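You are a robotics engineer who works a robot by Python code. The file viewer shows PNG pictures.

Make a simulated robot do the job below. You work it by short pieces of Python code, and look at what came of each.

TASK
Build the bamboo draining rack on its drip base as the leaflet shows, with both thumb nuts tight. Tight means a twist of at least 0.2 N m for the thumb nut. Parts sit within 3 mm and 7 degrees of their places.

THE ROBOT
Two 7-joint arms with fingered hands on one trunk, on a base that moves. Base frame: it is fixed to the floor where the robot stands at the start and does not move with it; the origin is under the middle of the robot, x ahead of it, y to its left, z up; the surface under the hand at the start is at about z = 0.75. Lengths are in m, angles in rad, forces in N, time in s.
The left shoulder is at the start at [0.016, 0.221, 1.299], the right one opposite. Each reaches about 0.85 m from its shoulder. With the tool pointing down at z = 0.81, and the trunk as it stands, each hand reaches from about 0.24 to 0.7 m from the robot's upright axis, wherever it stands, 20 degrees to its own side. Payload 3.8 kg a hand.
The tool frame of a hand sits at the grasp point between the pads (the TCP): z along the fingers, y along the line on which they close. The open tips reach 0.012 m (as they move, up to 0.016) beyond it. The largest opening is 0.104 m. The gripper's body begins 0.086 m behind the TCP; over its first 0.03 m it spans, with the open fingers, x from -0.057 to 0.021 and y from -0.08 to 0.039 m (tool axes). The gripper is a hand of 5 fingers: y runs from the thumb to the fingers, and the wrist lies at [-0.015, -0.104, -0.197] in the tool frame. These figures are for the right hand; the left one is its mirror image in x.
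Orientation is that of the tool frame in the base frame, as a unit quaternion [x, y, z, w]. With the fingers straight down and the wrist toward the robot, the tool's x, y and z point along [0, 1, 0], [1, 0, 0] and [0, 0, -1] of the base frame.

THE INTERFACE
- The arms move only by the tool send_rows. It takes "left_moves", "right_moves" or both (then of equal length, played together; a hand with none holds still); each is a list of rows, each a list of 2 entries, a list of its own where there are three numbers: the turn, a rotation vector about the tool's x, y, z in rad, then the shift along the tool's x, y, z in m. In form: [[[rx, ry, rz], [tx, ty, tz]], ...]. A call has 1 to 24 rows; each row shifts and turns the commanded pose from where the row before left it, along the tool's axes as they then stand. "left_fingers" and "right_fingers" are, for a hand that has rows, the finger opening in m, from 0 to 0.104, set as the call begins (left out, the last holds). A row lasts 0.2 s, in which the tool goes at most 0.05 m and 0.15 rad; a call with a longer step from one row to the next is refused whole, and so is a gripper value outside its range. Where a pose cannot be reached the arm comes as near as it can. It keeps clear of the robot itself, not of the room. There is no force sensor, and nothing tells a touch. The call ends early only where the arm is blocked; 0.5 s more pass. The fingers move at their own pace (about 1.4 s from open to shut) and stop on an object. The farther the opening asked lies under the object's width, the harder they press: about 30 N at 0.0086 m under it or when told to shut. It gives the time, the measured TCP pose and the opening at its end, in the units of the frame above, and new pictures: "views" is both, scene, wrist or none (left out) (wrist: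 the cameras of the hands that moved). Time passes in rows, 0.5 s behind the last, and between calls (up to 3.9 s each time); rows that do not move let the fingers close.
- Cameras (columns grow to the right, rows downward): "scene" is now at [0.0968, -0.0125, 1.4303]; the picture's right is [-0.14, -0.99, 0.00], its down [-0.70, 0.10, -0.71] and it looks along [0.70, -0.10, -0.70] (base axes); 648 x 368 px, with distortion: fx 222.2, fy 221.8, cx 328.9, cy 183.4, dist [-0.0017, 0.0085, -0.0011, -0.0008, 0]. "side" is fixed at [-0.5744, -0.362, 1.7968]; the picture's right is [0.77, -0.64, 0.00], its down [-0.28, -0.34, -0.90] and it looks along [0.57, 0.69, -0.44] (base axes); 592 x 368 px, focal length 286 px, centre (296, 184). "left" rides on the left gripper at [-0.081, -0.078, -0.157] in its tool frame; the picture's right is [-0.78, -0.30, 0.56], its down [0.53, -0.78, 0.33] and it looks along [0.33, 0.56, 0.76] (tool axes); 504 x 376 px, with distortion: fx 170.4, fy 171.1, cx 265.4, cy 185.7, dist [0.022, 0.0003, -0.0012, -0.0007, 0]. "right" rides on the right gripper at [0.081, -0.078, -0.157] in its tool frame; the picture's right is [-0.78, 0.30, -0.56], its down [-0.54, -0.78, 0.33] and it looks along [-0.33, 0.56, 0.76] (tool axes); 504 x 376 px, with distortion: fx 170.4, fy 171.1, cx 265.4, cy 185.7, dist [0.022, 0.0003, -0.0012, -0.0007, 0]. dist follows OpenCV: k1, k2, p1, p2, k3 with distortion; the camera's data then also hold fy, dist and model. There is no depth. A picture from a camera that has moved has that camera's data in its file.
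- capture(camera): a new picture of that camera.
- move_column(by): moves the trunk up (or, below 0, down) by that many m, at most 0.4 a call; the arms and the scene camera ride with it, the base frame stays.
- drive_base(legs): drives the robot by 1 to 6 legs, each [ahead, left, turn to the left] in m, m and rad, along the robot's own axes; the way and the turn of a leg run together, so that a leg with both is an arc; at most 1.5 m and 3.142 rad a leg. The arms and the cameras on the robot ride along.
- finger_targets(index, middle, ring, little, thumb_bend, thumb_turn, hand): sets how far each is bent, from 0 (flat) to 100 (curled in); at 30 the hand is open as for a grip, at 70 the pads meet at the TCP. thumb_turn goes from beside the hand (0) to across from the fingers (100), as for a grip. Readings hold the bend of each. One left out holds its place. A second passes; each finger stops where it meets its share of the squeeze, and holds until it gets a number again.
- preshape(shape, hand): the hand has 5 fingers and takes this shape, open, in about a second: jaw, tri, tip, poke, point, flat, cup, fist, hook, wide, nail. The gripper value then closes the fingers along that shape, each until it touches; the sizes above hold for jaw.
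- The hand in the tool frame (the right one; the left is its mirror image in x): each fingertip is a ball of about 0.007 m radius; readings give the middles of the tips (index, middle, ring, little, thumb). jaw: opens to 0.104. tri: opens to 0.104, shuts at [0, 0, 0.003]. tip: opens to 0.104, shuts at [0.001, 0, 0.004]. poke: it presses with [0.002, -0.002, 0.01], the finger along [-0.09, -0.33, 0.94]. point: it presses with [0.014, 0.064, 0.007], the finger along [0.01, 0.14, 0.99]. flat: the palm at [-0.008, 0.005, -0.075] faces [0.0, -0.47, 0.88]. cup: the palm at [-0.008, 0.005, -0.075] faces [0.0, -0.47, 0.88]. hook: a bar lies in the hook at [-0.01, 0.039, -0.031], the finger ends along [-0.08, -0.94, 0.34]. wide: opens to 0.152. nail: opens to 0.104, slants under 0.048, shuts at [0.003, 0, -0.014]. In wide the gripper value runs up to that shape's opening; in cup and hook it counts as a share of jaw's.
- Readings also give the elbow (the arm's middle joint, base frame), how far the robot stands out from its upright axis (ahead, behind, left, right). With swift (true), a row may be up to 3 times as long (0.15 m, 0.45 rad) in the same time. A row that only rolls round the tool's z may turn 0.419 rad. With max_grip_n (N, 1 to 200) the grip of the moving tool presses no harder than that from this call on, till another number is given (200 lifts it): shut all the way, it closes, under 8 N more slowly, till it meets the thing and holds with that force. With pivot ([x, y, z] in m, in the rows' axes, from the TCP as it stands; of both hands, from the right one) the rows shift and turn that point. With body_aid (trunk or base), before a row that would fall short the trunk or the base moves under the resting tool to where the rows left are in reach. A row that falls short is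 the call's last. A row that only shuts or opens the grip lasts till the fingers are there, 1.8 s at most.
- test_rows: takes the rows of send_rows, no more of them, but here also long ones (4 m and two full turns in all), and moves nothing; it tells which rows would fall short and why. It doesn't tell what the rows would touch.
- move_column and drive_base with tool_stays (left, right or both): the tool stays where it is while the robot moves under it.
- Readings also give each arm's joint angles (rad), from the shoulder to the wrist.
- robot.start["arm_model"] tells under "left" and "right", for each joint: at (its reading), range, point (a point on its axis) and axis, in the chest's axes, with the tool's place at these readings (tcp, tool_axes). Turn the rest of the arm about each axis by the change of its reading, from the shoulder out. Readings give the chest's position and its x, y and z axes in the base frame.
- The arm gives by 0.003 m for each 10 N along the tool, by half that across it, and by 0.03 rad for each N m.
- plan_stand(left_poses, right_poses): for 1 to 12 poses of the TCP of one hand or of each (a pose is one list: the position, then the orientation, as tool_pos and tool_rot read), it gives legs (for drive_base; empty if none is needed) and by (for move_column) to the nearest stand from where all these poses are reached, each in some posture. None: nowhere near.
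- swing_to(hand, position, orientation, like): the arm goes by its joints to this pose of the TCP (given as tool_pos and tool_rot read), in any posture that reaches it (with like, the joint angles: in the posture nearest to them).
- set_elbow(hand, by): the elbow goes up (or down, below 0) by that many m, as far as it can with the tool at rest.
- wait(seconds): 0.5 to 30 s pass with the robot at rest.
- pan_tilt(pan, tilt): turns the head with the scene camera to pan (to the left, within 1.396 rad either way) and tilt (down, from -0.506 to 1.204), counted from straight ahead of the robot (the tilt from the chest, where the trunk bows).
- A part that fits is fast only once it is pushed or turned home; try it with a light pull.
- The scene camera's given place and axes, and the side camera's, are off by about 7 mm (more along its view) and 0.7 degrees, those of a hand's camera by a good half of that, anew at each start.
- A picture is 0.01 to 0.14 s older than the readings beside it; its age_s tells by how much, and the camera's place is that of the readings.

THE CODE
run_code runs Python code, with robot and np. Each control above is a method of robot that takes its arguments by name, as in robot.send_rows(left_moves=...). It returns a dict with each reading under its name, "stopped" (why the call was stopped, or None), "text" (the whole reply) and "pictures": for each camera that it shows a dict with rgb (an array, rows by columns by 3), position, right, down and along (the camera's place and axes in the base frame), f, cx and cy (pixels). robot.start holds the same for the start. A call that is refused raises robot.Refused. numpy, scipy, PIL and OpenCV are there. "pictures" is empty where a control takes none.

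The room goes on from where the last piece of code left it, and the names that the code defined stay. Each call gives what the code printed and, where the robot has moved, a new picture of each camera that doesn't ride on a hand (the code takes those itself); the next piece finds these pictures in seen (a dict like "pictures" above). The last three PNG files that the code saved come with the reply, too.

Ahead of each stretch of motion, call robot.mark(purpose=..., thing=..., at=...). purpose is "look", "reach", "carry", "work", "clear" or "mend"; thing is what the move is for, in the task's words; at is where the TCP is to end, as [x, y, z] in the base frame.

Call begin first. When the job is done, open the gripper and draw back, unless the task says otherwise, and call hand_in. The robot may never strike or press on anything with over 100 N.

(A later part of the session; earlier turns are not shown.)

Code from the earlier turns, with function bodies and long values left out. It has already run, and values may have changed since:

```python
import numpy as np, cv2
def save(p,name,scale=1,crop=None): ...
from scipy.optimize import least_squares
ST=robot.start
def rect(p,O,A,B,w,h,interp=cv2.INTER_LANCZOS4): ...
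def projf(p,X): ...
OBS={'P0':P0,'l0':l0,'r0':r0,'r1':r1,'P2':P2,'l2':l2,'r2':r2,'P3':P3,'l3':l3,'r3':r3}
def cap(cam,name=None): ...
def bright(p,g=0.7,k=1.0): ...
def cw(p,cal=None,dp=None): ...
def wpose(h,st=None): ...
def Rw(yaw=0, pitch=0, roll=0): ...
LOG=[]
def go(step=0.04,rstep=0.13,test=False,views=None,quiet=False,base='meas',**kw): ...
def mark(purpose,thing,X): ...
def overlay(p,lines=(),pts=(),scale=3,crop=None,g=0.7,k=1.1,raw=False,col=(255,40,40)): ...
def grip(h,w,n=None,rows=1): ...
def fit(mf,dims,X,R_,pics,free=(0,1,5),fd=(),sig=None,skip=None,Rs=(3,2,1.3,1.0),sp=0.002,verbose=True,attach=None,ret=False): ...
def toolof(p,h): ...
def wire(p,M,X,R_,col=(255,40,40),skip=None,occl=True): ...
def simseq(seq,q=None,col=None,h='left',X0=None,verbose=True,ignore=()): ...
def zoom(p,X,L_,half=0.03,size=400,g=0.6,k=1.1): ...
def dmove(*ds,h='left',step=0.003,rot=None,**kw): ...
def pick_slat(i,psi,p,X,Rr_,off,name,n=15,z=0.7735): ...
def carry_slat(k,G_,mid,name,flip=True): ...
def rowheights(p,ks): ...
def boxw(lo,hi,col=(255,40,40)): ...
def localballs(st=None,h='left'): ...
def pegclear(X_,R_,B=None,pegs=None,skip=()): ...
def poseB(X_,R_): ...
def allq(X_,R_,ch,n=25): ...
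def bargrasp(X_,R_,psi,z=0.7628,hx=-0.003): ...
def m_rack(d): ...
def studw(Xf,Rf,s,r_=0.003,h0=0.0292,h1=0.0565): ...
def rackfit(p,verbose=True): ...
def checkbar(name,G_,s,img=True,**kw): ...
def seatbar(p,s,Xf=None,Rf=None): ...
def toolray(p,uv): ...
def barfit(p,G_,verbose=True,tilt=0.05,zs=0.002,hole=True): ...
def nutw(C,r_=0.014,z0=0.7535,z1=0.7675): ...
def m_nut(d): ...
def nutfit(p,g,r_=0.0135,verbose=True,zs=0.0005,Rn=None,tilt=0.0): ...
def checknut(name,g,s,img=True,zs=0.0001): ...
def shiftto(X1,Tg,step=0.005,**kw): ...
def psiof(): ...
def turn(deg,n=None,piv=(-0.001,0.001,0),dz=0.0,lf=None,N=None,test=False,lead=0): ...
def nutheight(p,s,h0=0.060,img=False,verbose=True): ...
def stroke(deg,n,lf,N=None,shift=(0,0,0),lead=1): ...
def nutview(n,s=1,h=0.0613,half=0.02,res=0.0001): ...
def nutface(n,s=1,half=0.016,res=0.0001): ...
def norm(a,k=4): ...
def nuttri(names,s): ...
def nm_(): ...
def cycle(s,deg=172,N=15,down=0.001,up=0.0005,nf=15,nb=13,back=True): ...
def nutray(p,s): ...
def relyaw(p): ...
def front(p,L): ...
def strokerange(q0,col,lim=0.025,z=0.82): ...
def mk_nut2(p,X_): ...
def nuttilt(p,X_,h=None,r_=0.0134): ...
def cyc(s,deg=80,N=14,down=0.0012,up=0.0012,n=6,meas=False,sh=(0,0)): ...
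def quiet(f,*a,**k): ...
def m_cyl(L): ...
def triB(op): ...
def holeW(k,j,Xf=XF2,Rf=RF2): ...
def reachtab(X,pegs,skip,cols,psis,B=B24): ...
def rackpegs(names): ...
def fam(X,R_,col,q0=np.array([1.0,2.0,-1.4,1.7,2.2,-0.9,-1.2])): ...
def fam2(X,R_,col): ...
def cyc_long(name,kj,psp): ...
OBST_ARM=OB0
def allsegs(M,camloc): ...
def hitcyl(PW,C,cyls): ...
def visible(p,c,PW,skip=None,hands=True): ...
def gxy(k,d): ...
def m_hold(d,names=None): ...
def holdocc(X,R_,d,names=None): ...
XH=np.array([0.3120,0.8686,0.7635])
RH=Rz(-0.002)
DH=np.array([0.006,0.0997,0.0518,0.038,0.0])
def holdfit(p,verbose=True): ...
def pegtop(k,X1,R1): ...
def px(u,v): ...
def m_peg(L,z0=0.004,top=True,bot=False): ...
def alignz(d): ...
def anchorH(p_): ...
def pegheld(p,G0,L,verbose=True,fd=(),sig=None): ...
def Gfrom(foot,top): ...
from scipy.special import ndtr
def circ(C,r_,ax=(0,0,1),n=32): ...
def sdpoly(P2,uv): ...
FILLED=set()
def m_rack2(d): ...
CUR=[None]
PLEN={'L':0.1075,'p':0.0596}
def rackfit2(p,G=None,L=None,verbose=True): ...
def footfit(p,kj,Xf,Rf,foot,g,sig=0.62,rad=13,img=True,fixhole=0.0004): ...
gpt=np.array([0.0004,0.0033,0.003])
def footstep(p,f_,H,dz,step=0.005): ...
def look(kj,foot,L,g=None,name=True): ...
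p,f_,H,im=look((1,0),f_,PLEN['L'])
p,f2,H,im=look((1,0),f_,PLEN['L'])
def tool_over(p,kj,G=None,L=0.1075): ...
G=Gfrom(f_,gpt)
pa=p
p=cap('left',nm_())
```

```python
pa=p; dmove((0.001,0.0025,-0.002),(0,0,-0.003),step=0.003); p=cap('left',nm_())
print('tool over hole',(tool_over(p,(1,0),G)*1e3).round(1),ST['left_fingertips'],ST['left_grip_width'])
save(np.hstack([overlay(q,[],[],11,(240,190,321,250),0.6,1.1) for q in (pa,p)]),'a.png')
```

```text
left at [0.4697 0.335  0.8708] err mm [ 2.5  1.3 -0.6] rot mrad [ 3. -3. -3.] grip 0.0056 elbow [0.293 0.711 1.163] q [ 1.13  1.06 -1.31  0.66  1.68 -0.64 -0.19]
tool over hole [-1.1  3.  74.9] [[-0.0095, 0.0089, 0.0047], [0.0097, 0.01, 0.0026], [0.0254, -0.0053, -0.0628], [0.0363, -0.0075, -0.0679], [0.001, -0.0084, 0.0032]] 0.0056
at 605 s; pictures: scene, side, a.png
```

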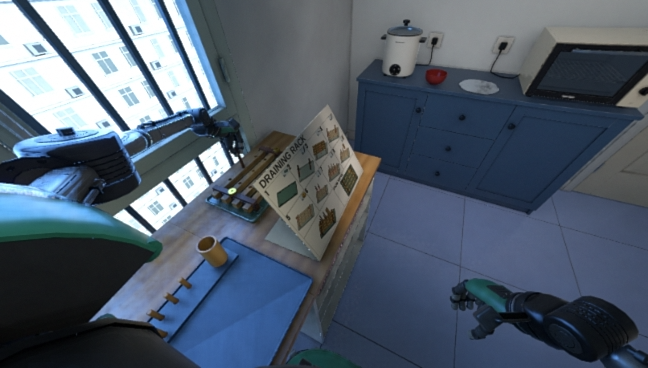

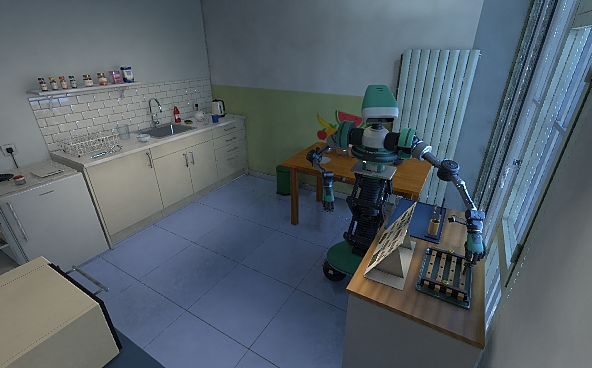

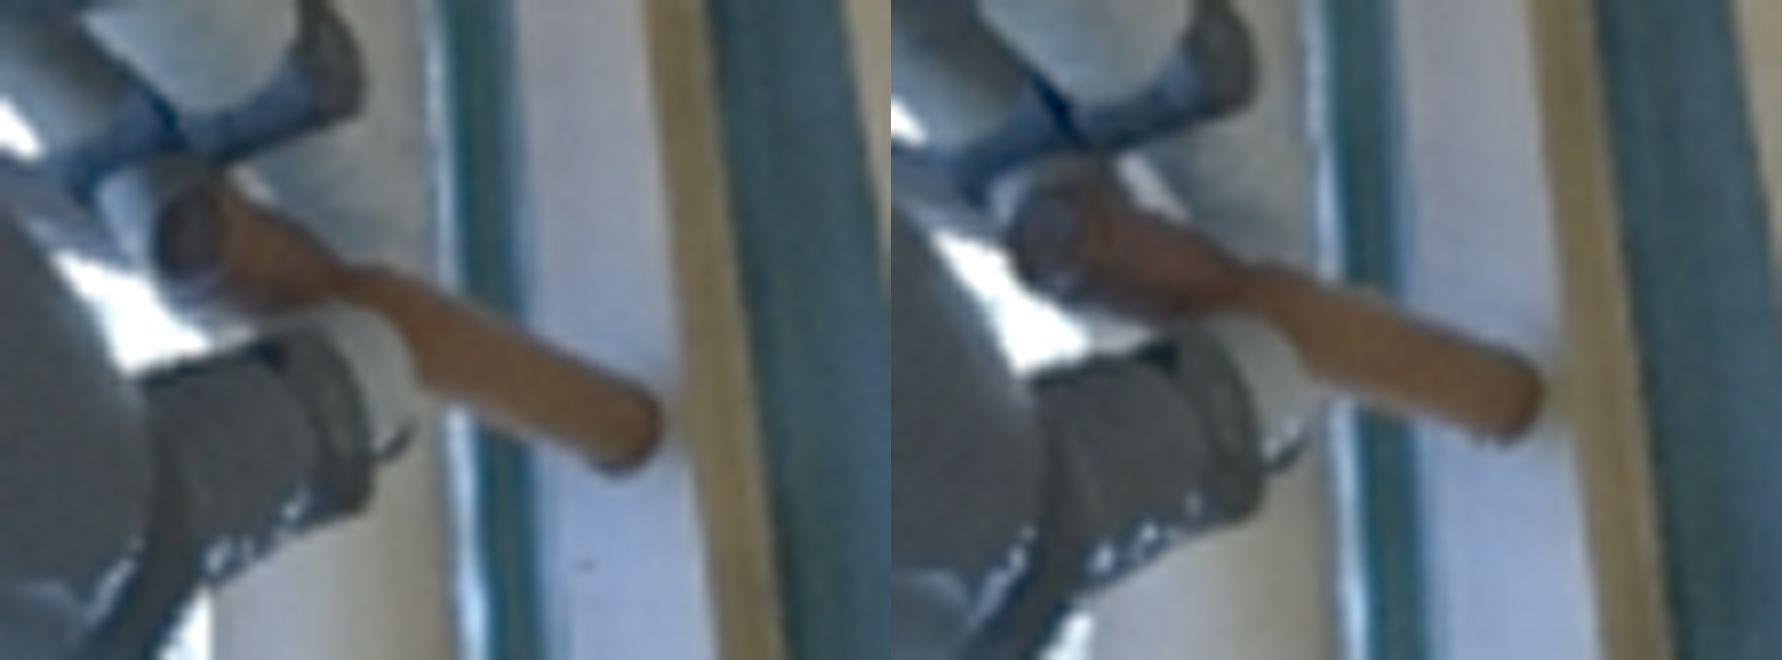

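```python
def standfit(p,kj,h0,verbose=True,lean=0.012,Rs=(4,3,2,1.3,1)):
    """top height and lean of a peg standing in rack hole kj"""
    if 'rf' not in p: p['rf']=rackfit2(p,None,None,False)
    Xf,Rf=p['rf']; H=holeW(*kj,Xf,Rf); cy=p.pop('cyls',None)
    X_,R_,d=fit(m_peg(h0),[h0],H,Rf,[p],free=(3,4),fd=(0,),sig=[.001,.001,.001,lean,lean,.01,.004],Rs=Rs,sp=0.001,verbose=False)
    if verbose: print(kj,'height %.1f'%(d[0]*1e3),'lean',np.degrees((Rf.T@R_[:,2])[:2]).round(1))
    return X_,R_,d
pa=p; sa=standfit(pa,(1,0),0.093)
dmove((0,0,0),(0,0,0.006),step=0.003,lf=0.004,grip=2,hold=0); p=cap('left',nm_())
print('tool over hole',(tool_over(p,(1,0),G)*1e3).round(1),ST['left_fingertips'],ST['left_grip_width'],p['rf'][0])
sb=standfit(p,(1,0),0.093)
save(np.hstack([overlay(q,wire(q,m_peg(0)(s[2]),s[0],s[1]),[],11,(240,190,321,250),0.6,1.1) for q,s in ((pa,sa),(p,sb))]),'a.png')
```

```text
(1, 0) height 94.6 lean [0.8 0.1]
left at [0.4688 0.3355 0.8766] err mm [ 1.5  1.9 -0.8] rot mrad [0. 0. 0.] grip 0.0043 elbow [0.293 0.719 1.167] q [ 1.14  1.08 -1.31  0.68  1.67 -0.65 -0.18]
tool over hole [-1.1  2.6 80.7] [[-0.0095, 0.0089, 0.0047], [0.0094, 0.0101, 0.0039], [0.0251, -0.0066, -0.0599], [0.0359, -0.0071, -0.0659], [0.0009, -0.0106, 0.0031]] 0.0043 [0.3983 0.3348 0.76  ]
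(1, 0) height 92.8 lean [ 4.3 -2. ]
at 607 s; pictures: scene, side, a.png
```

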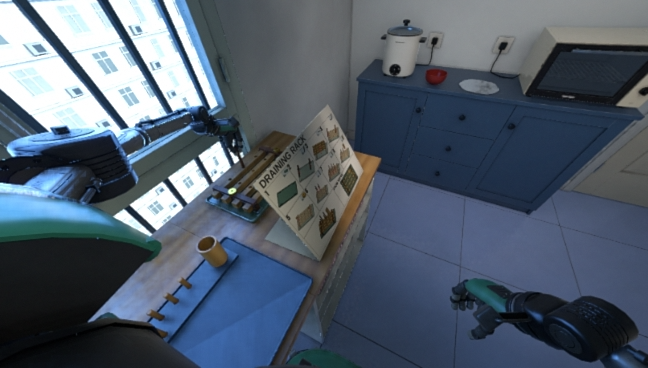

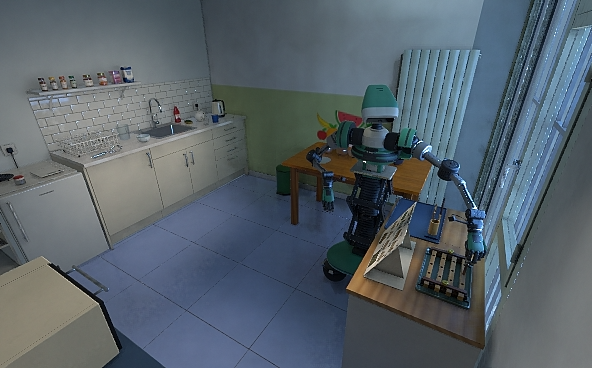

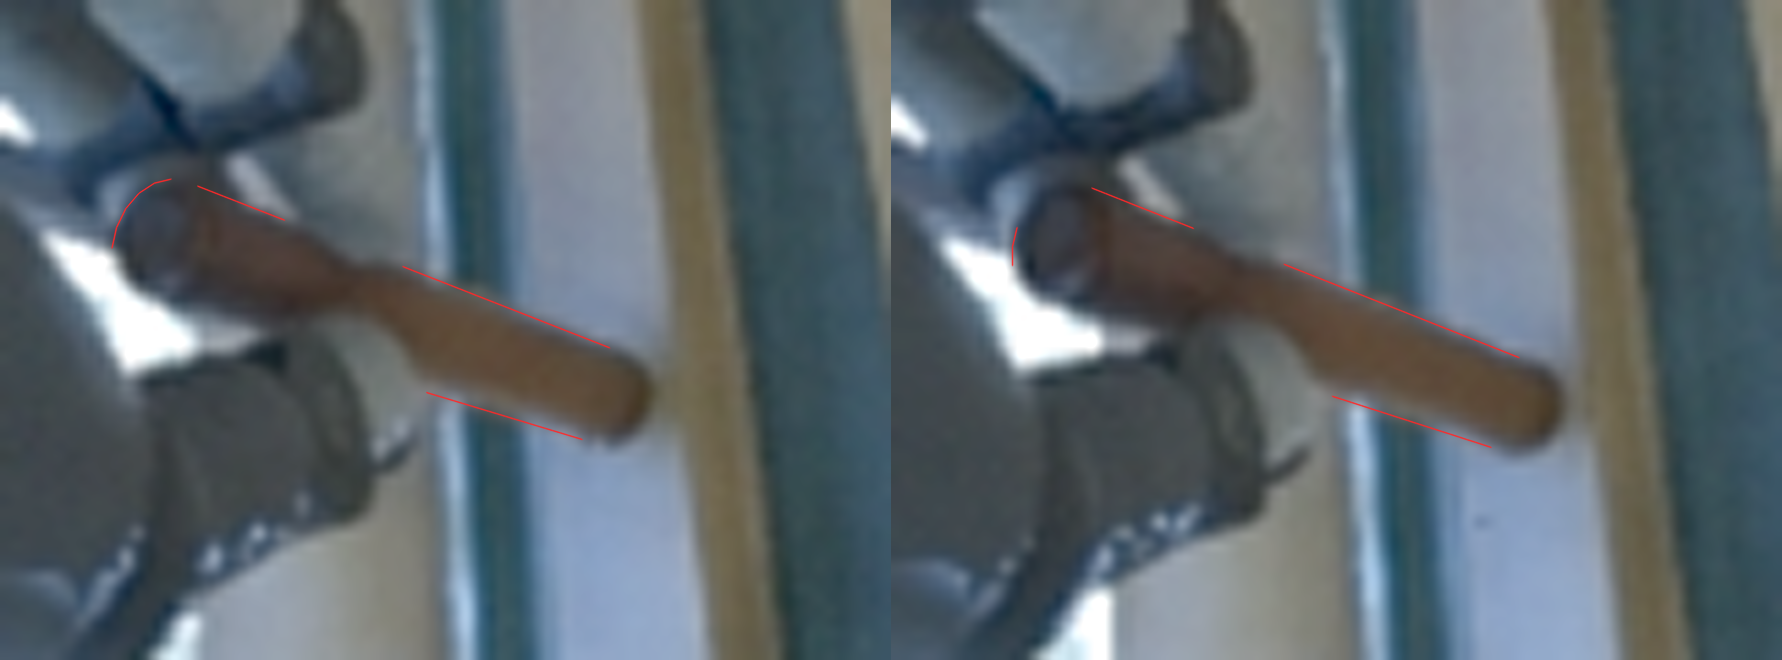

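```python
Xc,Rc_=wpose('left'); Xf,Rf=p['rf']; Xt,Rt=toolof(p,'left'); H=holeW(1,0,Xf,Rf); off=Xc-Xt
go(left=[(Xc+[0,0,-0.005],Rc_,0.005)],quiet=True)
grip('left',0.022,20)
TH=np.array([0.0,-0.0195,0.0105])
Tp=H+[0,0,0.0935+0.005]-Rc_@TH+off
mark('work','long peg',Tp-[0,0,0.012])
Xc,_=wpose('left')
go(left=[(np.r_[Xc[:2],Tp[2]],Rc_,0.018),(Tp,Rc_,0.012)])
p=cap('left',nm_()); FILLED.add((1,0)); CUR[0]=None
print('tool over hole',(tool_over(p,(1,0))*1e3).round(1),ST['left_fingertips'])
s=standfit(p,(1,0),0.093,lean=0.006)
Xt,Rt=toolof(p,'left'); C=Xt+Rt@np.array(ST['left_fingertips'][4]); print('top in tool',(Rt.T@(s[0]+s[1][:,2]*s[2][0]-Xt)*1e3).round(1))
save(overlay(p,wire(p,m_peg(0)(s[2]),s[0],s[1])+[(circ(C,0.007,C-cw(p)['position']),(0,255,0))],[],11,(240,190,331,270),0.6,1.1),'a.png')
```

```text
left grip 0.0209 bend [61.0, 62.0, 95.0, 96.0, 62.0, 100.0] tips [[-8.7, 18.0, 3.7], [9.4, 17.9, 3.3], [25.4, -7.1, -55.9], [36.5, -8.1, -61.6], [0.7, -18.8, 3.3]]
left at [0.4743 0.3158 0.9069] err mm [-1.4  1.2  2. ] rot mrad [-1.  1.  3.] grip 0.0211 elbow [0.274 0.686 1.17 ] q [ 1.23  0.98 -1.26  0.51  1.65 -0.74 -0.27]
tool over hole [  4.5 -17.2 111. ] [[-0.0087, 0.018, 0.0037], [0.0094, 0.0179, 0.0033], [0.0254, -0.0068, -0.0553], [0.0365, -0.0081, -0.0616], [0.0007, -0.0188, 0.0033]]
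(1, 0) height 93.0 lean [ 4.6 -1.3]
top in tool [  7.8 -13.4  18.2]
at 610 s; pictures: scene, side, a.png
```

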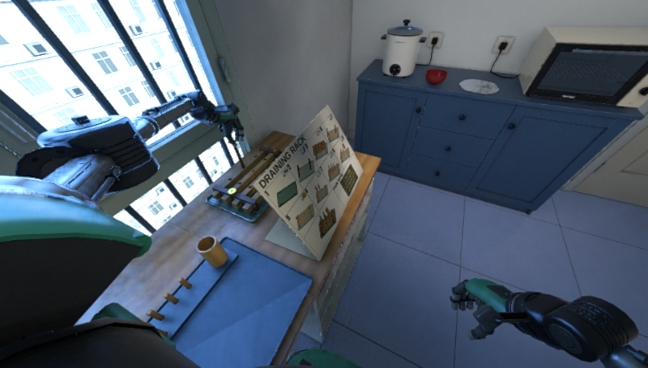

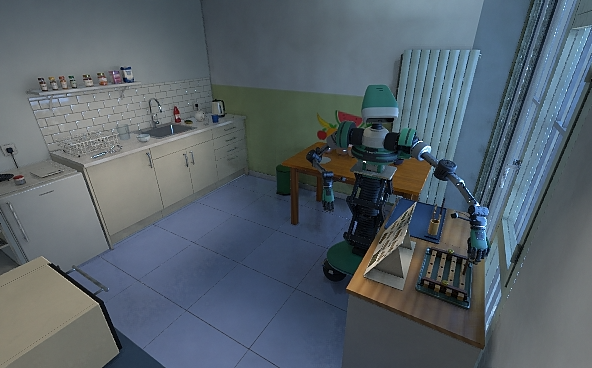

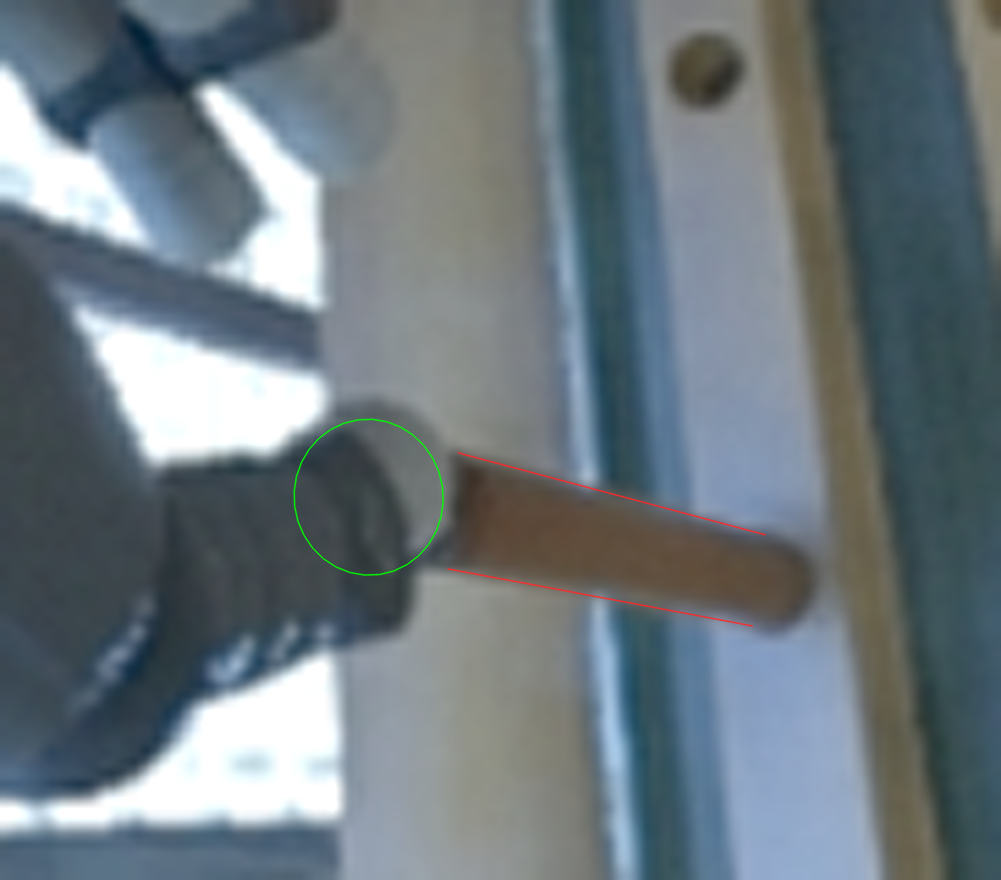

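```python
pa=p
res=dmove((0,0,-0.005),(0,0,-0.012),step=0.004)
p=cap('left',nm_()); print('tool over hole',(tool_over(p,(1,0))*1e3).round(1),ST['left_fingertips'],p['rf'][0])
def vline(q,kj,h):
    Xf,Rf=q['rf']; H=holeW(*kj,Xf,Rf); return [(circ(H+Rf[:,2]*(h-0.0013),0.006),(0,255,0)),(circ(H,0.0062),(0,255,0))]
save(np.hstack([overlay(q,vline(q,(1,0),0.0935),[],11,(250,205,331,265),0.6,1.1) for q in (pa,p)]),'a.png')
```

```text
left at [0.4737 0.3141 0.9039] err mm [-2.  -0.5 16. ] rot mrad [-8.  6.  0.] grip 0.022 elbow [0.268 0.672 1.169] q [ 1.23  0.92 -1.23  0.41  1.67 -0.74 -0.33]
tool over hole [  2.8 -17.6 107.2] [[-0.0087, 0.018, 0.0037], [0.0094, 0.0179, 0.0033], [0.0254, -0.0068, -0.0553], [0.0365, -0.0081, -0.0616], [-0.0007, -0.0147, 0.0024]] [0.3986 0.3328 0.7606]
at 611 s; pictures: scene, side, a.png
```

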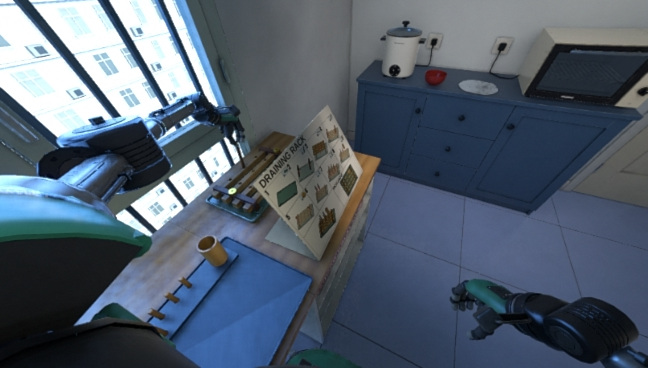

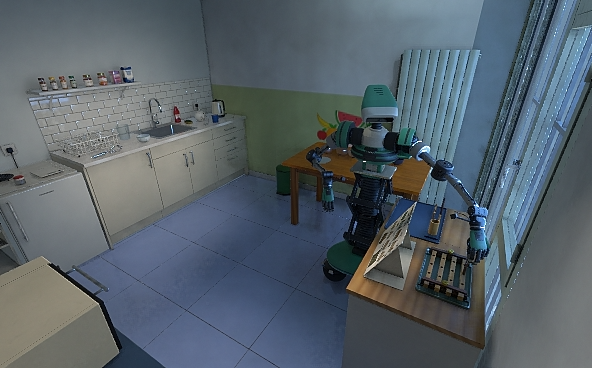

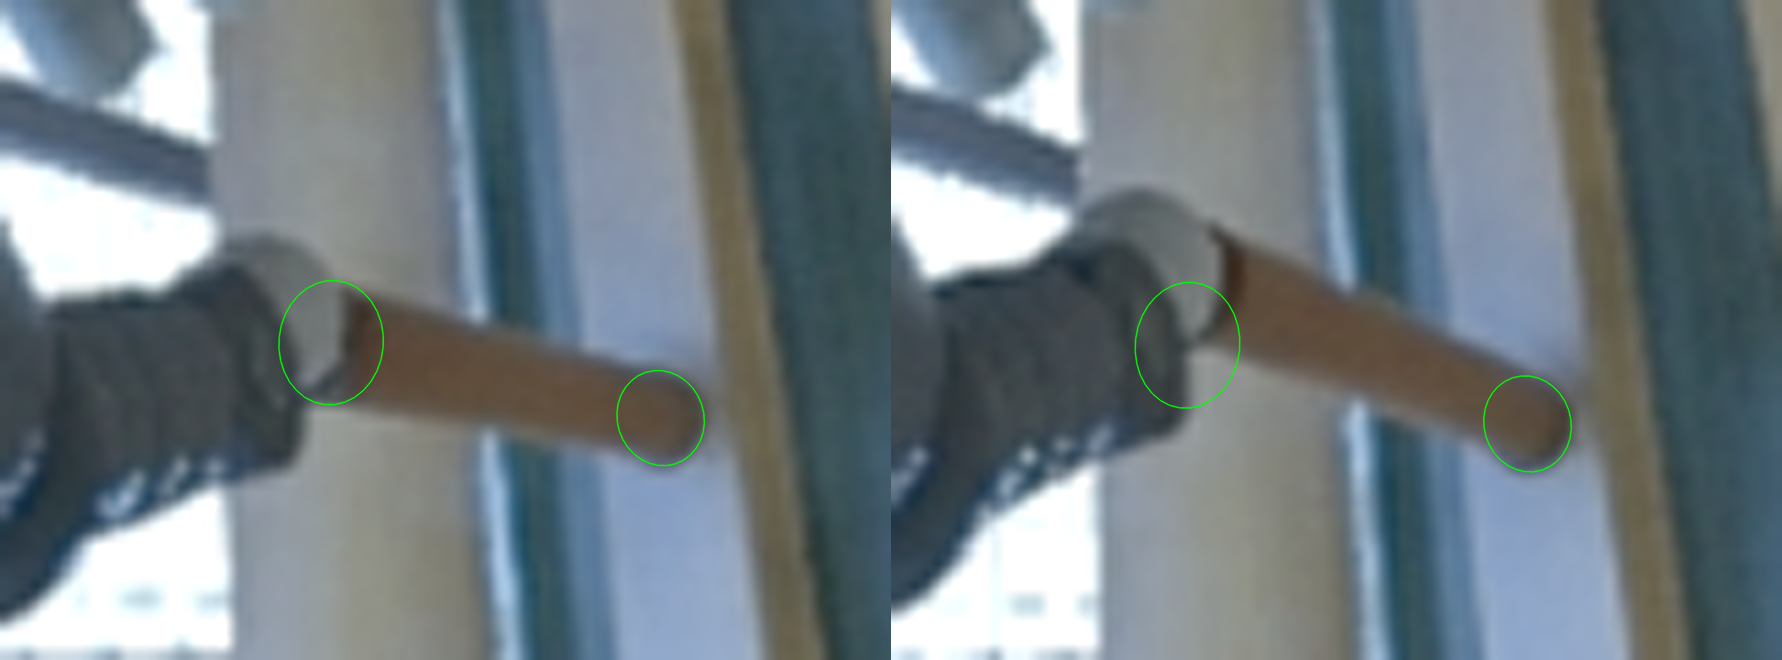

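```python
print(LOG[-1]); print(LOG[-2][-420:])
save(np.hstack([overlay(q,[],[],16,(262,215,322,255),0.6,1.1) for q in (pa,p)]),'a.png')
```

```text
time: 611.5
left_tool_pos: [0.7076, -0.0785, 0.9039]
left_tool_rot: [0.898, -0.441, -0.005, 0.0]
left_grip_width: 0.022
left_shape: tri
left_bend: [61.0, 62.0, 95.0, 96.0, 62.0, 100.0]
left_fingertips: [[-0.0087, 0.018, 0.0037], [0.0094, 0.0179, 0.0033], [0.0254, -0.0068, -0.0553], [0.0365, -0.0081, -0.0616], [-0.0007, -0.0147, 0.0024]]
left_joint angles: [1.227, 0.923, -1.232, 0.41, 1.674, -0.74, -0.333]
left_elbow: [0.9768, 0.2345, 1.1689]
right_tool_pos: [0.6678, 0.7578, 0.8222]
right_tool_rot: [0.916, -0.381, 0.093, -0.086]
right_grip_width: 0.0409
right_shape: jaw
right_bend: [55.0, 55.0, 54.0, 54.0, 55.0, 100.0]
right_fingertips: [[0.0071, 0.0271, 0.0025], [-0.0105, 0.0267, 0.0023], [-0.0284, 0.027, 0.0005], [-0.0411, 0.0296, -0.0124], [-0.0002, -0.0269, 0.0027]]
right_joint angles: [0.061, 0.871, -0.538, 2.192, 0.661, -1.211, 0.4]
right_elbow: [0.8338, 1.1108, 1.0375]
left joints allow a turn about the tool's z of: [0.0, 0.0]
trunk travel left (down, up): [-0.31, 0.147]
robot x, y, heading: [1.0312, 0.7207, -2.801]
stands out: [0.627, 0.339, 0.708, 0.516]
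chest position: [1.0458, 0.7274, 1.2407]
chest axes: [[-0.9402, -0.3362, -0.0545], [0.3365, -0.9417, 0.003], [-0.0523, -0.0155, 0.9985]]
head pan, tilt: [0.449, 0.75]
, 0.663, -1.216, 0.4]
right_elbow: [0.8345, 1.1102, 1.0416]
left joints allow a turn about the tool's z of: [0.0, -1.047]
trunk travel left (down, up): [-0.31, 0.147]
robot x, y, heading: [1.0312, 0.7206, -2.801]
stands out: [0.627, 0.339, 0.709, 0.513]
chest position: [1.0443, 0.7235, 1.2397]
chest axes: [[-0.9401, -0.336, -0.0574], [0.3366, -0.9417, 0.0001], [-0.0541, -0.0193, 0.9983]]
head pan, tilt: [0.449, 0.75]
at 611 s; pictures: a.png
```

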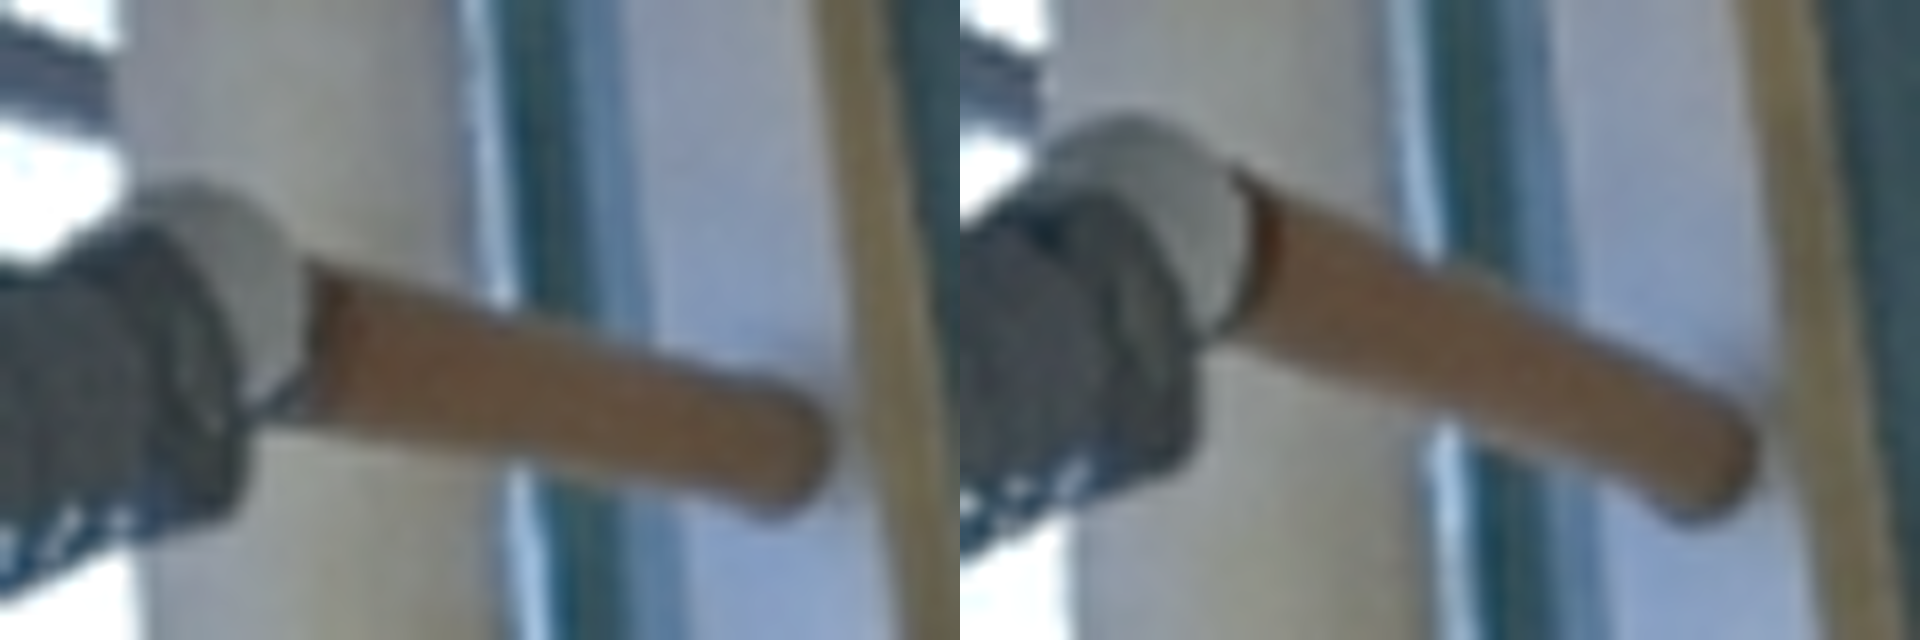

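```python
Xc,Rc_=wpose('left'); sh=Rc_@np.array([0,-0.021,0])
dmove((0,0,0.019),tuple(sh),step=0.011)
pb=cap('left',nm_()); print('tool over hole',(tool_over(pb,(1,0))*1e3).round(1),ST['left_fingertips'],pb['rf'][0])
save(np.hstack([overlay(pb,vline(pb,(1,0),0.0935),[],14,(255,200,325,250),0.6,1.1),overlay(pb,[],[],14,(255,200,325,250),0.6,1.1)]),'a.png')
```

```text
left at [0.4687 0.3347 0.9073] err mm [-0.4  0.2  0.5] rot mrad [ 8. -6. -3.] grip 0.0212 elbow [0.302 0.726 1.179] q [ 1.16  1.14 -1.27  0.78  1.59 -0.7  -0.1 ]
tool over hole [ -1.6   2.8 111.4] [[-0.0087, 0.018, 0.0037], [0.0094, 0.0179, 0.0033], [0.0254, -0.0068, -0.0553], [0.0365, -0.0081, -0.0616], [-0.0001, -0.0206, 0.0028]] [0.3971 0.3343 0.7586]
at 613 s; pictures: scene, side, a.png
```

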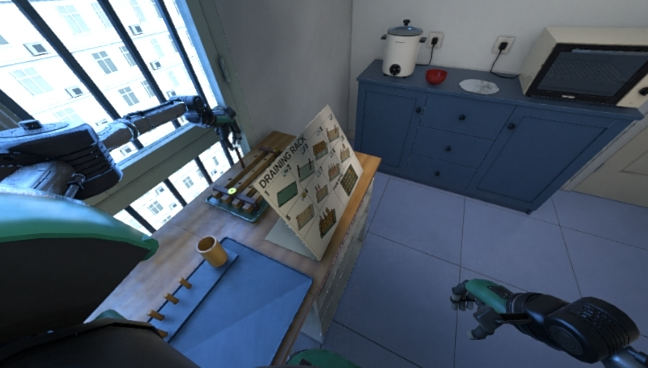

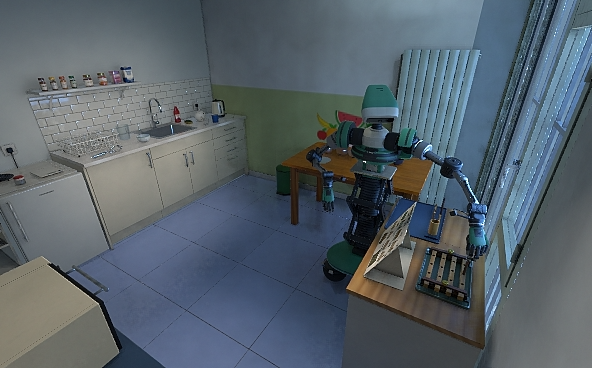

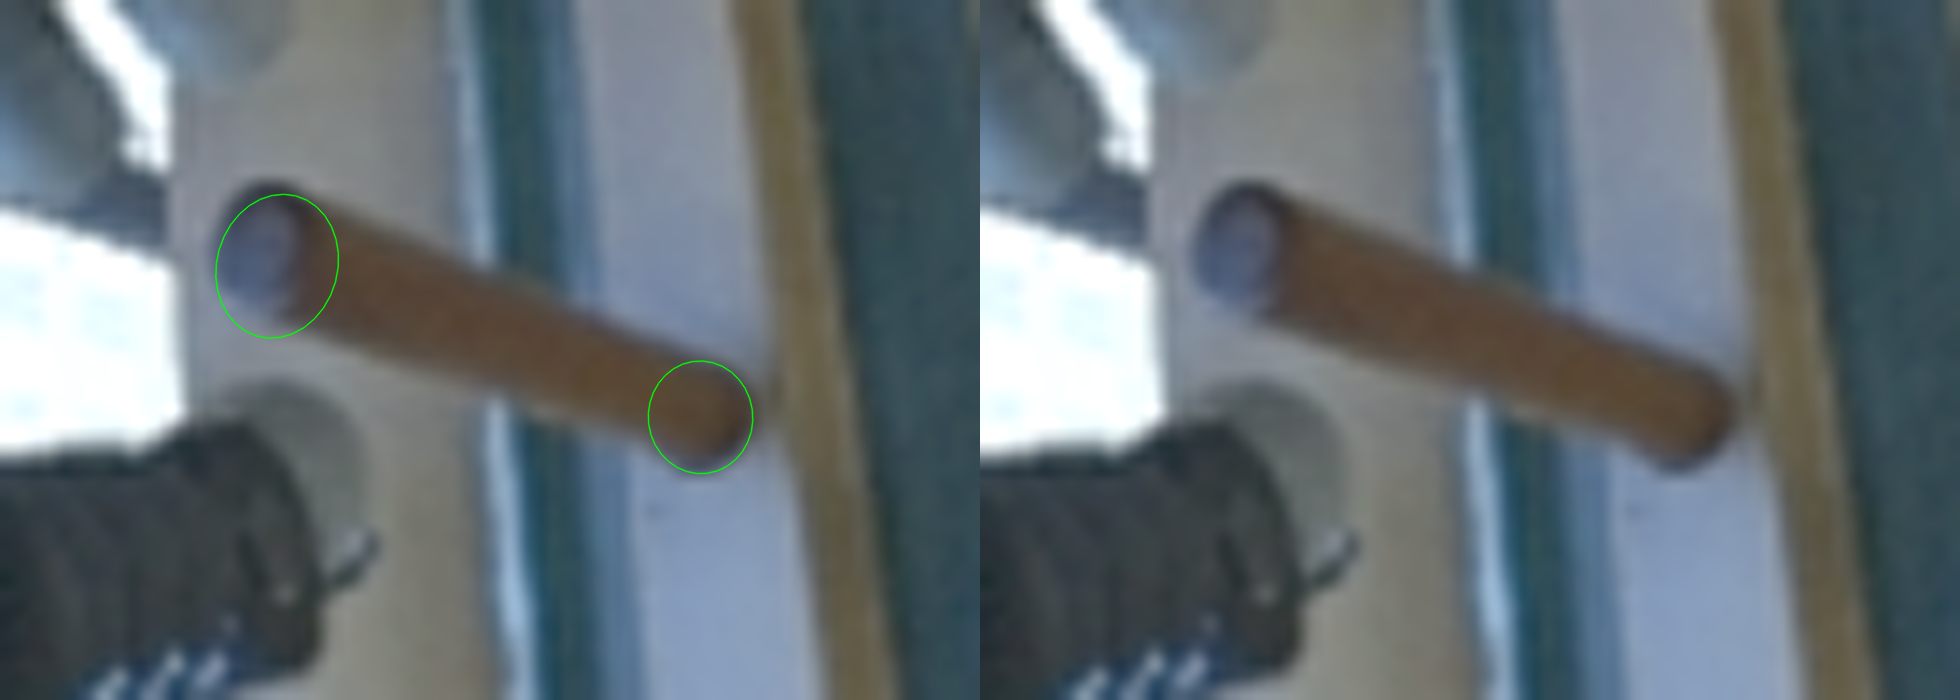

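```python
A0=np.array([0.188,0.543,1.016]); U=np.array([0,-0.418,0]); V=np.array([0.03-0.188,0,0.757-1.016]); nrm=np.cross(V,U); nrm/=np.linalg.norm(nrm); nrm*=np.sign(-nrm[0])
sc=[]
for k,q in OBS.items():
    try:
        c=cw(q); C=A0+U*0.5+V*0.6; v=c['position']-C
        if v@nrm>0.05 and -v@c['along']>0.05:
            uv=projf(c,[C,C+U*0.01,C+V*0.01]); ar=abs(np.cross(uv[1]-uv[0],uv[2]-uv[0]))
            if 10<uv[0,0]<q['rgb'].shape[1]-10 and 10<uv[0,1]<q['rgb'].shape[0]-10: sc.append((round(float(ar),2),k))
    except Exception as e: pass
sc.sort(reverse=True); print(sc[:8])
ims=[bright(rect(cw(OBS[k]),A0,U,V,1000,726,cv2.INTER_CUBIC),0.8,1.15) for _,k in sc[:2]]
save(np.hstack(ims),'a.png')
```

```text
[(5.44, 'l3'), (4.35, 'r3'), (3.54, 'r17'), (2.5, 'l2'), (2.04, 'P20'), (2.04, 'P19'), (1.99, 'r5'), (1.84, 'P84')]
at 613 s; pictures: a.png
```

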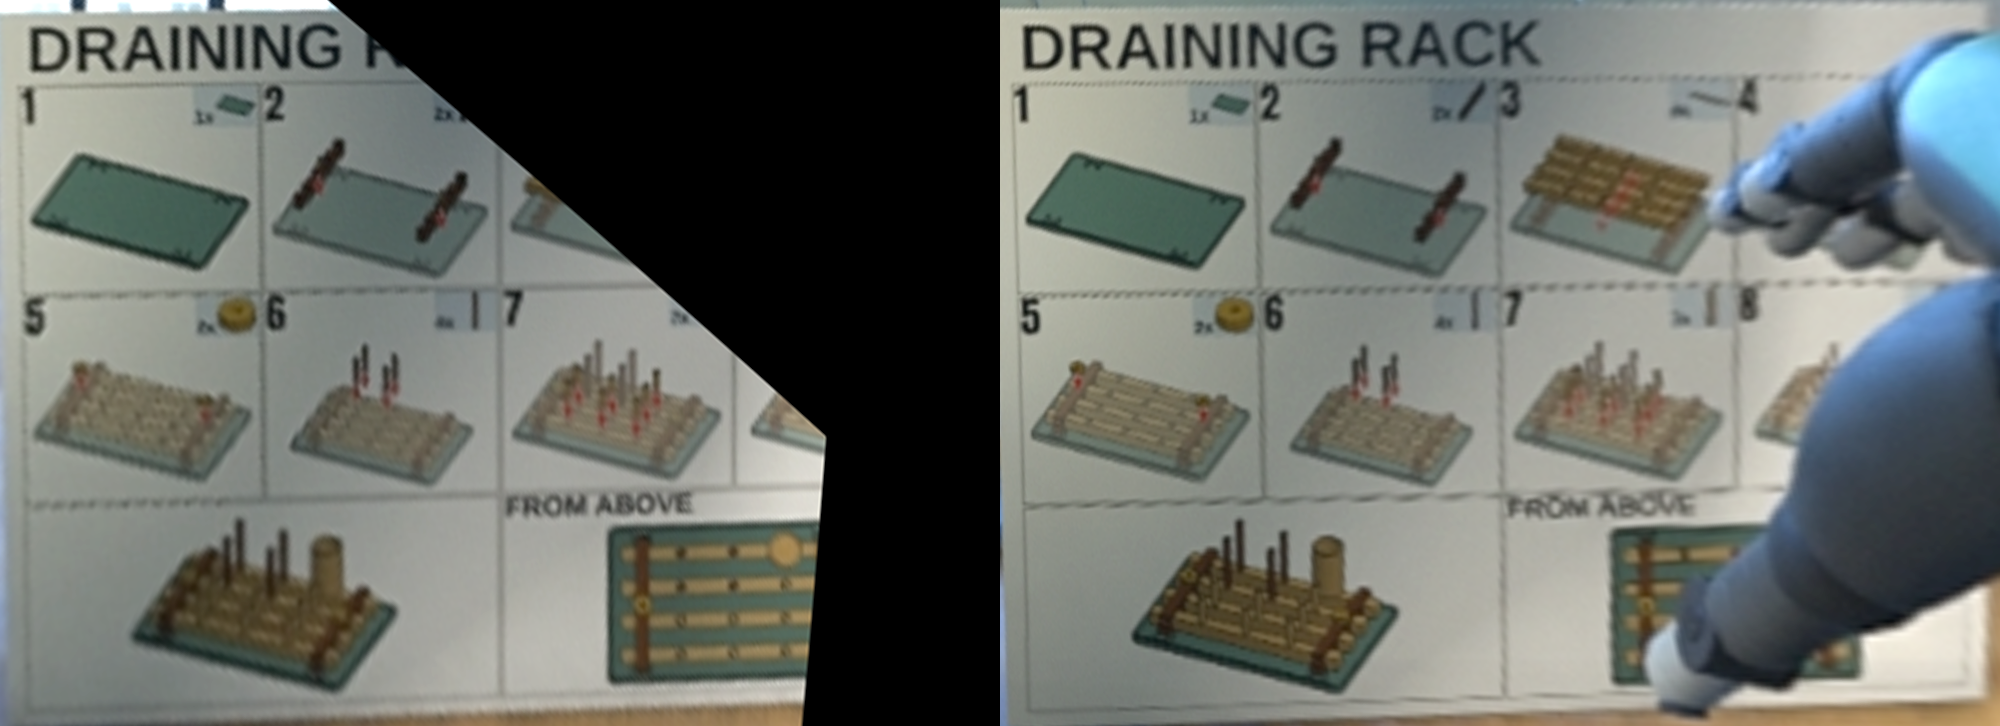

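```python
gpt=np.array([0.0004,0.0033,0.003])
Xc,Rc_=wpose('left'); Xf,Rf=pb['rf']; Xt,Rt=toolof(pb,'left'); H=holeW(1,0,Xf,Rf)
d=H+[0,0,0.080]-Rt@np.r_[gpt[:2],0]-Xt
dmove(tuple(d),step=0.011)
grip('left',0.004,2.5)
pa=cap('left',nm_()); print('tool over hole',(tool_over(pa,(1,0))*1e3).round(1))
dmove((0,0,0.005),step=0.0025)
p=cap('left',nm_()); print('tool over hole',(tool_over(p,(1,0))*1e3).round(1),ST['left_fingertips'],ST['left_grip_width'],pa['rf'][0],p['rf'][0])
save(np.hstack([overlay(q,vline(q,(1,0),0.0945),[],11,(240,190,321,250),0.6,1.1) for q in (pa,p)]),'a.png')
```

```text
left at [0.467  0.3367 0.8757] err mm [-1.8  1.7  0.3] rot mrad [0. 0. 0.] grip 0.0207 elbow [0.299 0.717 1.171] q [ 1.14  1.09 -1.34  0.72  1.67 -0.64 -0.15]
left grip 0.0051 bend [68.0, 68.0, 97.0, 98.0, 68.0, 100.0] tips [[-7.8, 9.0, 4.4], [7.4, 9.3, 4.0], [25.2, -6.6, -57.6], [35.4, -8.4, -63.4], [-0.2, -11.1, 3.0]]
tool over hole [-3.2  4.  80.7]
left at [0.468  0.3359 0.8788] err mm [-0.7  0.9 -1.6] rot mrad [0. 0. 0.] grip 0.0049 elbow [0.298 0.715 1.171] q [ 1.15  1.1  -1.33  0.72  1.67 -0.64 -0.15]
tool over hole [-2.4  3.9 84.4] [[-0.0078, 0.009, 0.0044], [0.0074, 0.0093, 0.004], [0.025, -0.0063, -0.0585], [0.0358, -0.0072, -0.0651], [-0.0002, -0.0111, 0.003]] 0.0049 [0.3987 0.3347 0.7606] [0.3976 0.334  0.7597]
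at 616 s; pictures: scene, side, a.png
```

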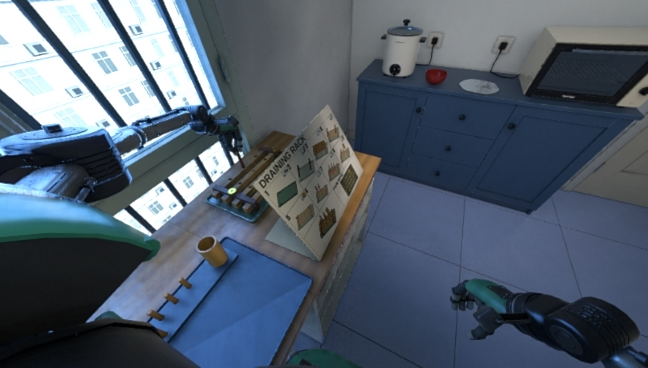

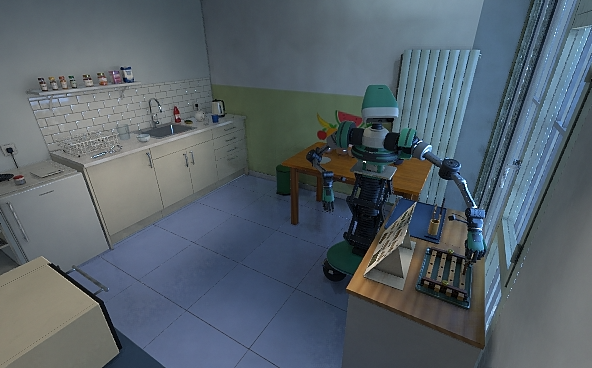

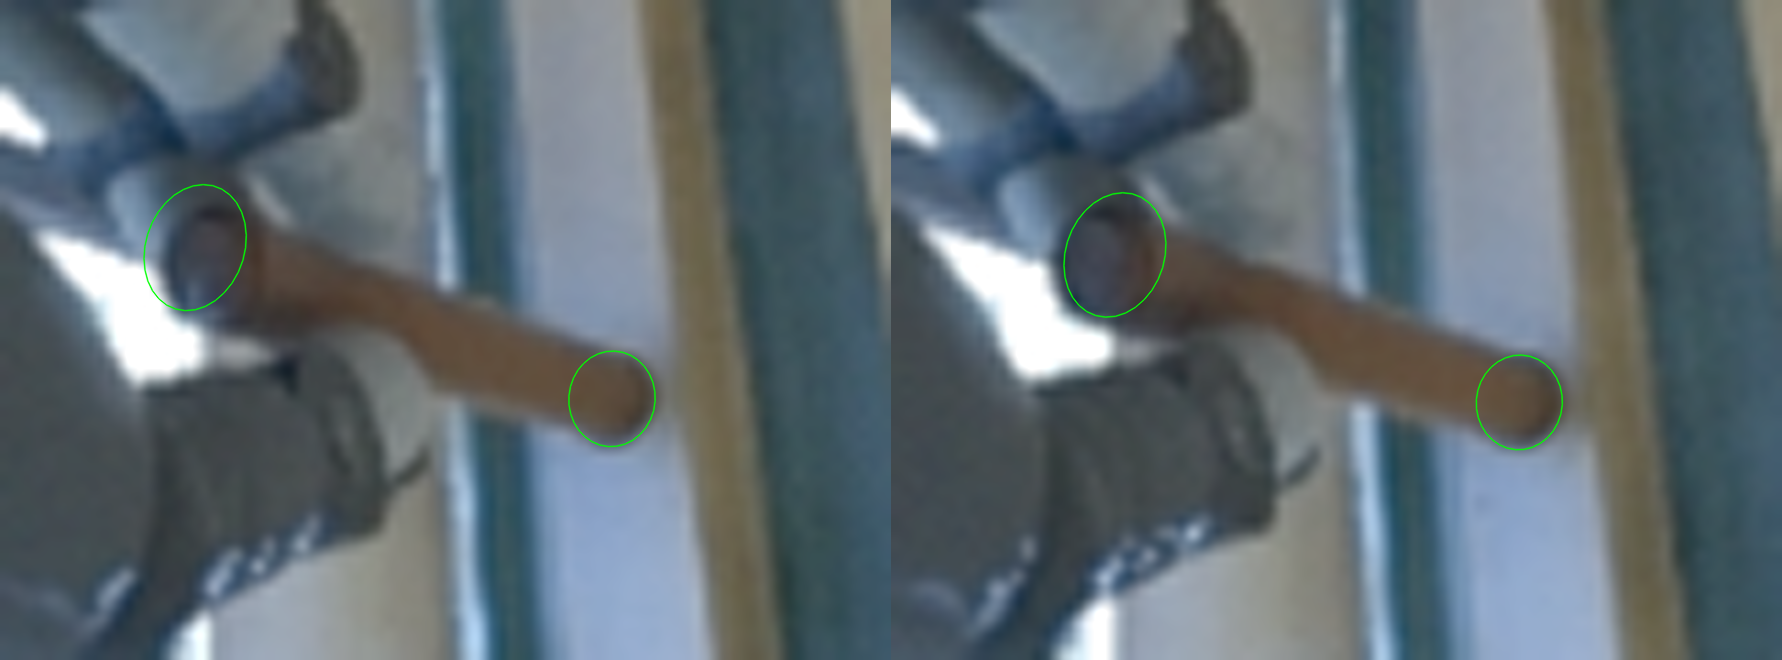

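```python
print(ST['time'],wpose('left')[0],ST['left_grip_width'])
def holedepth(p,H,Rf,r_=0.0062,sig=0.62,hs=np.arange(0.003,0.022,0.0005),img=False):
    c=cw(p); im=np.sqrt(p['rgb'].astype(float)/255)*255; Hh=projf(c,circ(H,r_,n=24)); u0=Hh.mean(0); rad=int(np.abs(Hh-u0).max()*1.35)+1
    yy,xx=np.mgrid[int(u0[1])-rad:int(u0[1])+rad+2,int(u0[0])-rad:int(u0[0])+rad+2]; uv=np.c_[xx.ravel(),yy.ravel()].astype(float); I=im[yy.ravel(),xx.ravel()]
    w=(sdpoly(Hh,uv)>-1.8)*1.; e=(uv-u0)/rad
    def f(x):
        H_=H+[x[0],x[1],0]; ah=ndtr(sdpoly(projf(c,circ(H_,x[3],n=24)),uv)/sig); ab=ndtr(sdpoly(projf(c,circ(H_-Rf[:,2]*x[2],x[3],n=24)),uv)/sig); wl=ah*(1-ab); bt=ah*ab
        A=np.c_[1-ah,(1-ah)[:,None]*e,wl,wl[:,None]*e,bt,bt[:,None]*e]; lam=np.diag([0,.3,.3,.01,.5,.5,.01,.5,.5])
        co=np.linalg.lstsq(np.vstack([A*w[:,None],lam]),np.vstack([I*w[:,None],np.zeros((9,3))]),rcond=None)[0]; return ((A@co-I)*w[:,None]).ravel()
    ss=[least_squares(f,[0,0,h,r_],x_scale=1e-3,max_nfev=15) for h in(0.006,0.011,0.016)]; s=min(ss,key=lambda s:s.cost)
    return s.x*1e3,np.sqrt(2*s.cost/w.sum()/3)
out=[]
for k,kk,j in[('l92',4,0),('l148',4,0),('l148',3,0),('l119',2,0),('l83',3,-1),('l82',3,-1),('l119',1,0),('l119',4,1),('l83',2,-1)]:
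    q=OBS[k]; F0=set(FILLED); FILLED.clear(); Xf,Rf=rackfit2(q,verbose=False); FILLED.update(F0); H=holeW(kk,j,Xf,Rf); v=H-cw(q)['position']
    x,rms=holedepth(q,H,Rf); print(k,kk,j,'el %.0f'%np.degrees(np.arctan2(-v[2],np.hypot(*v[:2]))),x.round(2),'rms %.1f'%rms)
```

```text
615.9 [0.468  0.3359 0.8788] 0.0049
l92 4 0 el 74 [ 0.02 -0.28 11.96  6.35] rms 4.2
l148 4 0 el 77 [-0.21 -0.15 12.75  6.3 ] rms 6.2
l148 3 0 el 73 [-0.36 -0.07 13.01  6.36] rms 6.6
l119 2 0 el 72 [-0.31 -0.12 13.75  6.36] rms 7.2
l83 3 -1 el 68 [-0.16  0.55 13.77  6.31] rms 4.4
l82 3 -1 el 70 [ 0.01  0.64 14.09  6.31] rms 3.6
l119 1 0 el 60 [-0.07 -0.22  3.87  6.3 ] rms 6.5
l119 4 1 el 68 [ 0.05 -0.73 12.89  6.21] rms 4.8
l83 2 -1 el 54 [ 0.01  0.5  13.96  6.23] rms 6.0
at 616 s; pictures: none, as the robot has not moved
```

```python
GC=np.array([0.0004,0.0028,0]); PLEN={'L':0.108,'p':0.060}; HD=0.0133
mark('work','long peg',wpose('left')[0]-[0,0,0.006])
dmove((0.001,-0.001,-0.006),step=0.003)
mark('clear','long peg',wpose('left')[0]+[0,0,0.04])
grip('left',0.022,15)
def topeg(name,psi=-170,up=0.036,zt=None,mid=None,doit=True):
    Xc,Rc_=wpose('left'); top=pegtop(name,XH,RH); Rp=Rw(psi); T=top-Rp@GC+[0,0,0.019]; thing='long peg' if name[0]=='L' else 'short peg'
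    zt=zt or 0.915; ps0=psiof()
    wp=[(Xc+[0,0,up],Rc_,0.018)]+(mid if mid is not None else [((min(Xc[0],0.42)-0.01,max(Xc[1]+0.08,0.47),max(zt,Xc[2]+up)),Rw(min(ps0-10,-105)))])+[((0.35,0.63,0.905),Rw(-135))]
    if T[1]>0.80: wp+=[((T[0]+0.003,T[1]-0.035,T[2]+0.012),Rw(psi+3))]
    else: wp+=[((T[0]+0.02,T[1]-0.025,T[2]+0.04),Rw(psi+5))]
    wp+=[(T,Rp,0.02)]
    OB=dict(OBST_ARM); OBST_ARM.clear(); OBST_ARM['cup']=OB['cup']; sim=simseq(wp,verbose=False); OBST_ARM.update(OB); print('sim',sim[1:],sim[0].round(2))
    if not doit: return wp
    if not go(left=wp,test=True): return None
    mark('reach',thing,top-[0,0,0.015]); go(left=wp); return cap('left',nm_())
p=topeg('L3')
if p is not None:
    X1,R1=holdfit(p); Hh=X1+R1@np.r_[gxy('L4',DH),0]
    for dz in(0,0.001): print(holedepth(p,Hh+[0,0,dz],R1,0.007))
    save(np.hstack([overlay(p,wire(p,m_hold(DH),X1,R1),[],7,(250,165,400,265),0.55,1.2),zoom(p,Hh,[(circ(Hh,0.007),(0,255,0))],0.015,700,0.4,1.3)]),'a.png')
```

```text
left at [0.4688 0.3332 0.875 ] err mm [-0.9 -0.8  0.6] rot mrad [0. 0. 0.] grip 0.0049 elbow [0.295 0.713 1.166] q [ 1.14  1.07 -1.32  0.68  1.68 -0.64 -0.18]
left grip 0.0213 bend [61.0, 62.0, 95.0, 96.0, 62.0, 100.0] tips [[-8.1, 18.3, 3.6], [8.0, 18.7, 4.5], [25.8, -6.0, -54.9], [36.8, -8.1, -62.2], [0.4, -18.6, 3.4]]
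sim ((np.float64(0.05122633264941274), 'wrist-handle'), np.float64(0.0001258693108739314)) [ 1.08  2.45 -2.06  1.92  2.39 -1.13 -2.54]
TEST 21 rows: ['every row is in reach']
left at [0.3131 0.9072 0.8862] err mm [-1.7 -2.3  4. ] rot mrad [ 4. -2.  1.] grip 0.0215 elbow [0.255 1.048 1.333] q [ 1.1   2.46 -2.04  1.93  2.36 -1.14 -2.5 ]
fit d [-0.3 -0.2 -1.5 -2.5  2.3 -1.4] dims [ 6.  99.7 51.8 38.   0. ] sd [0.1 0.1 0.3 1.4 1.8 1.1] n/med [(1010, 0.17)]
(array([-0.739 , -0.7327, 11.1429,  6.3664]), np.float64(6.048393707859513))
(array([-0.5437, -0.3105, 11.3873,  6.3937]), np.float64(6.478804667800309))
at 623 s; pictures: scene, side, a.png
```

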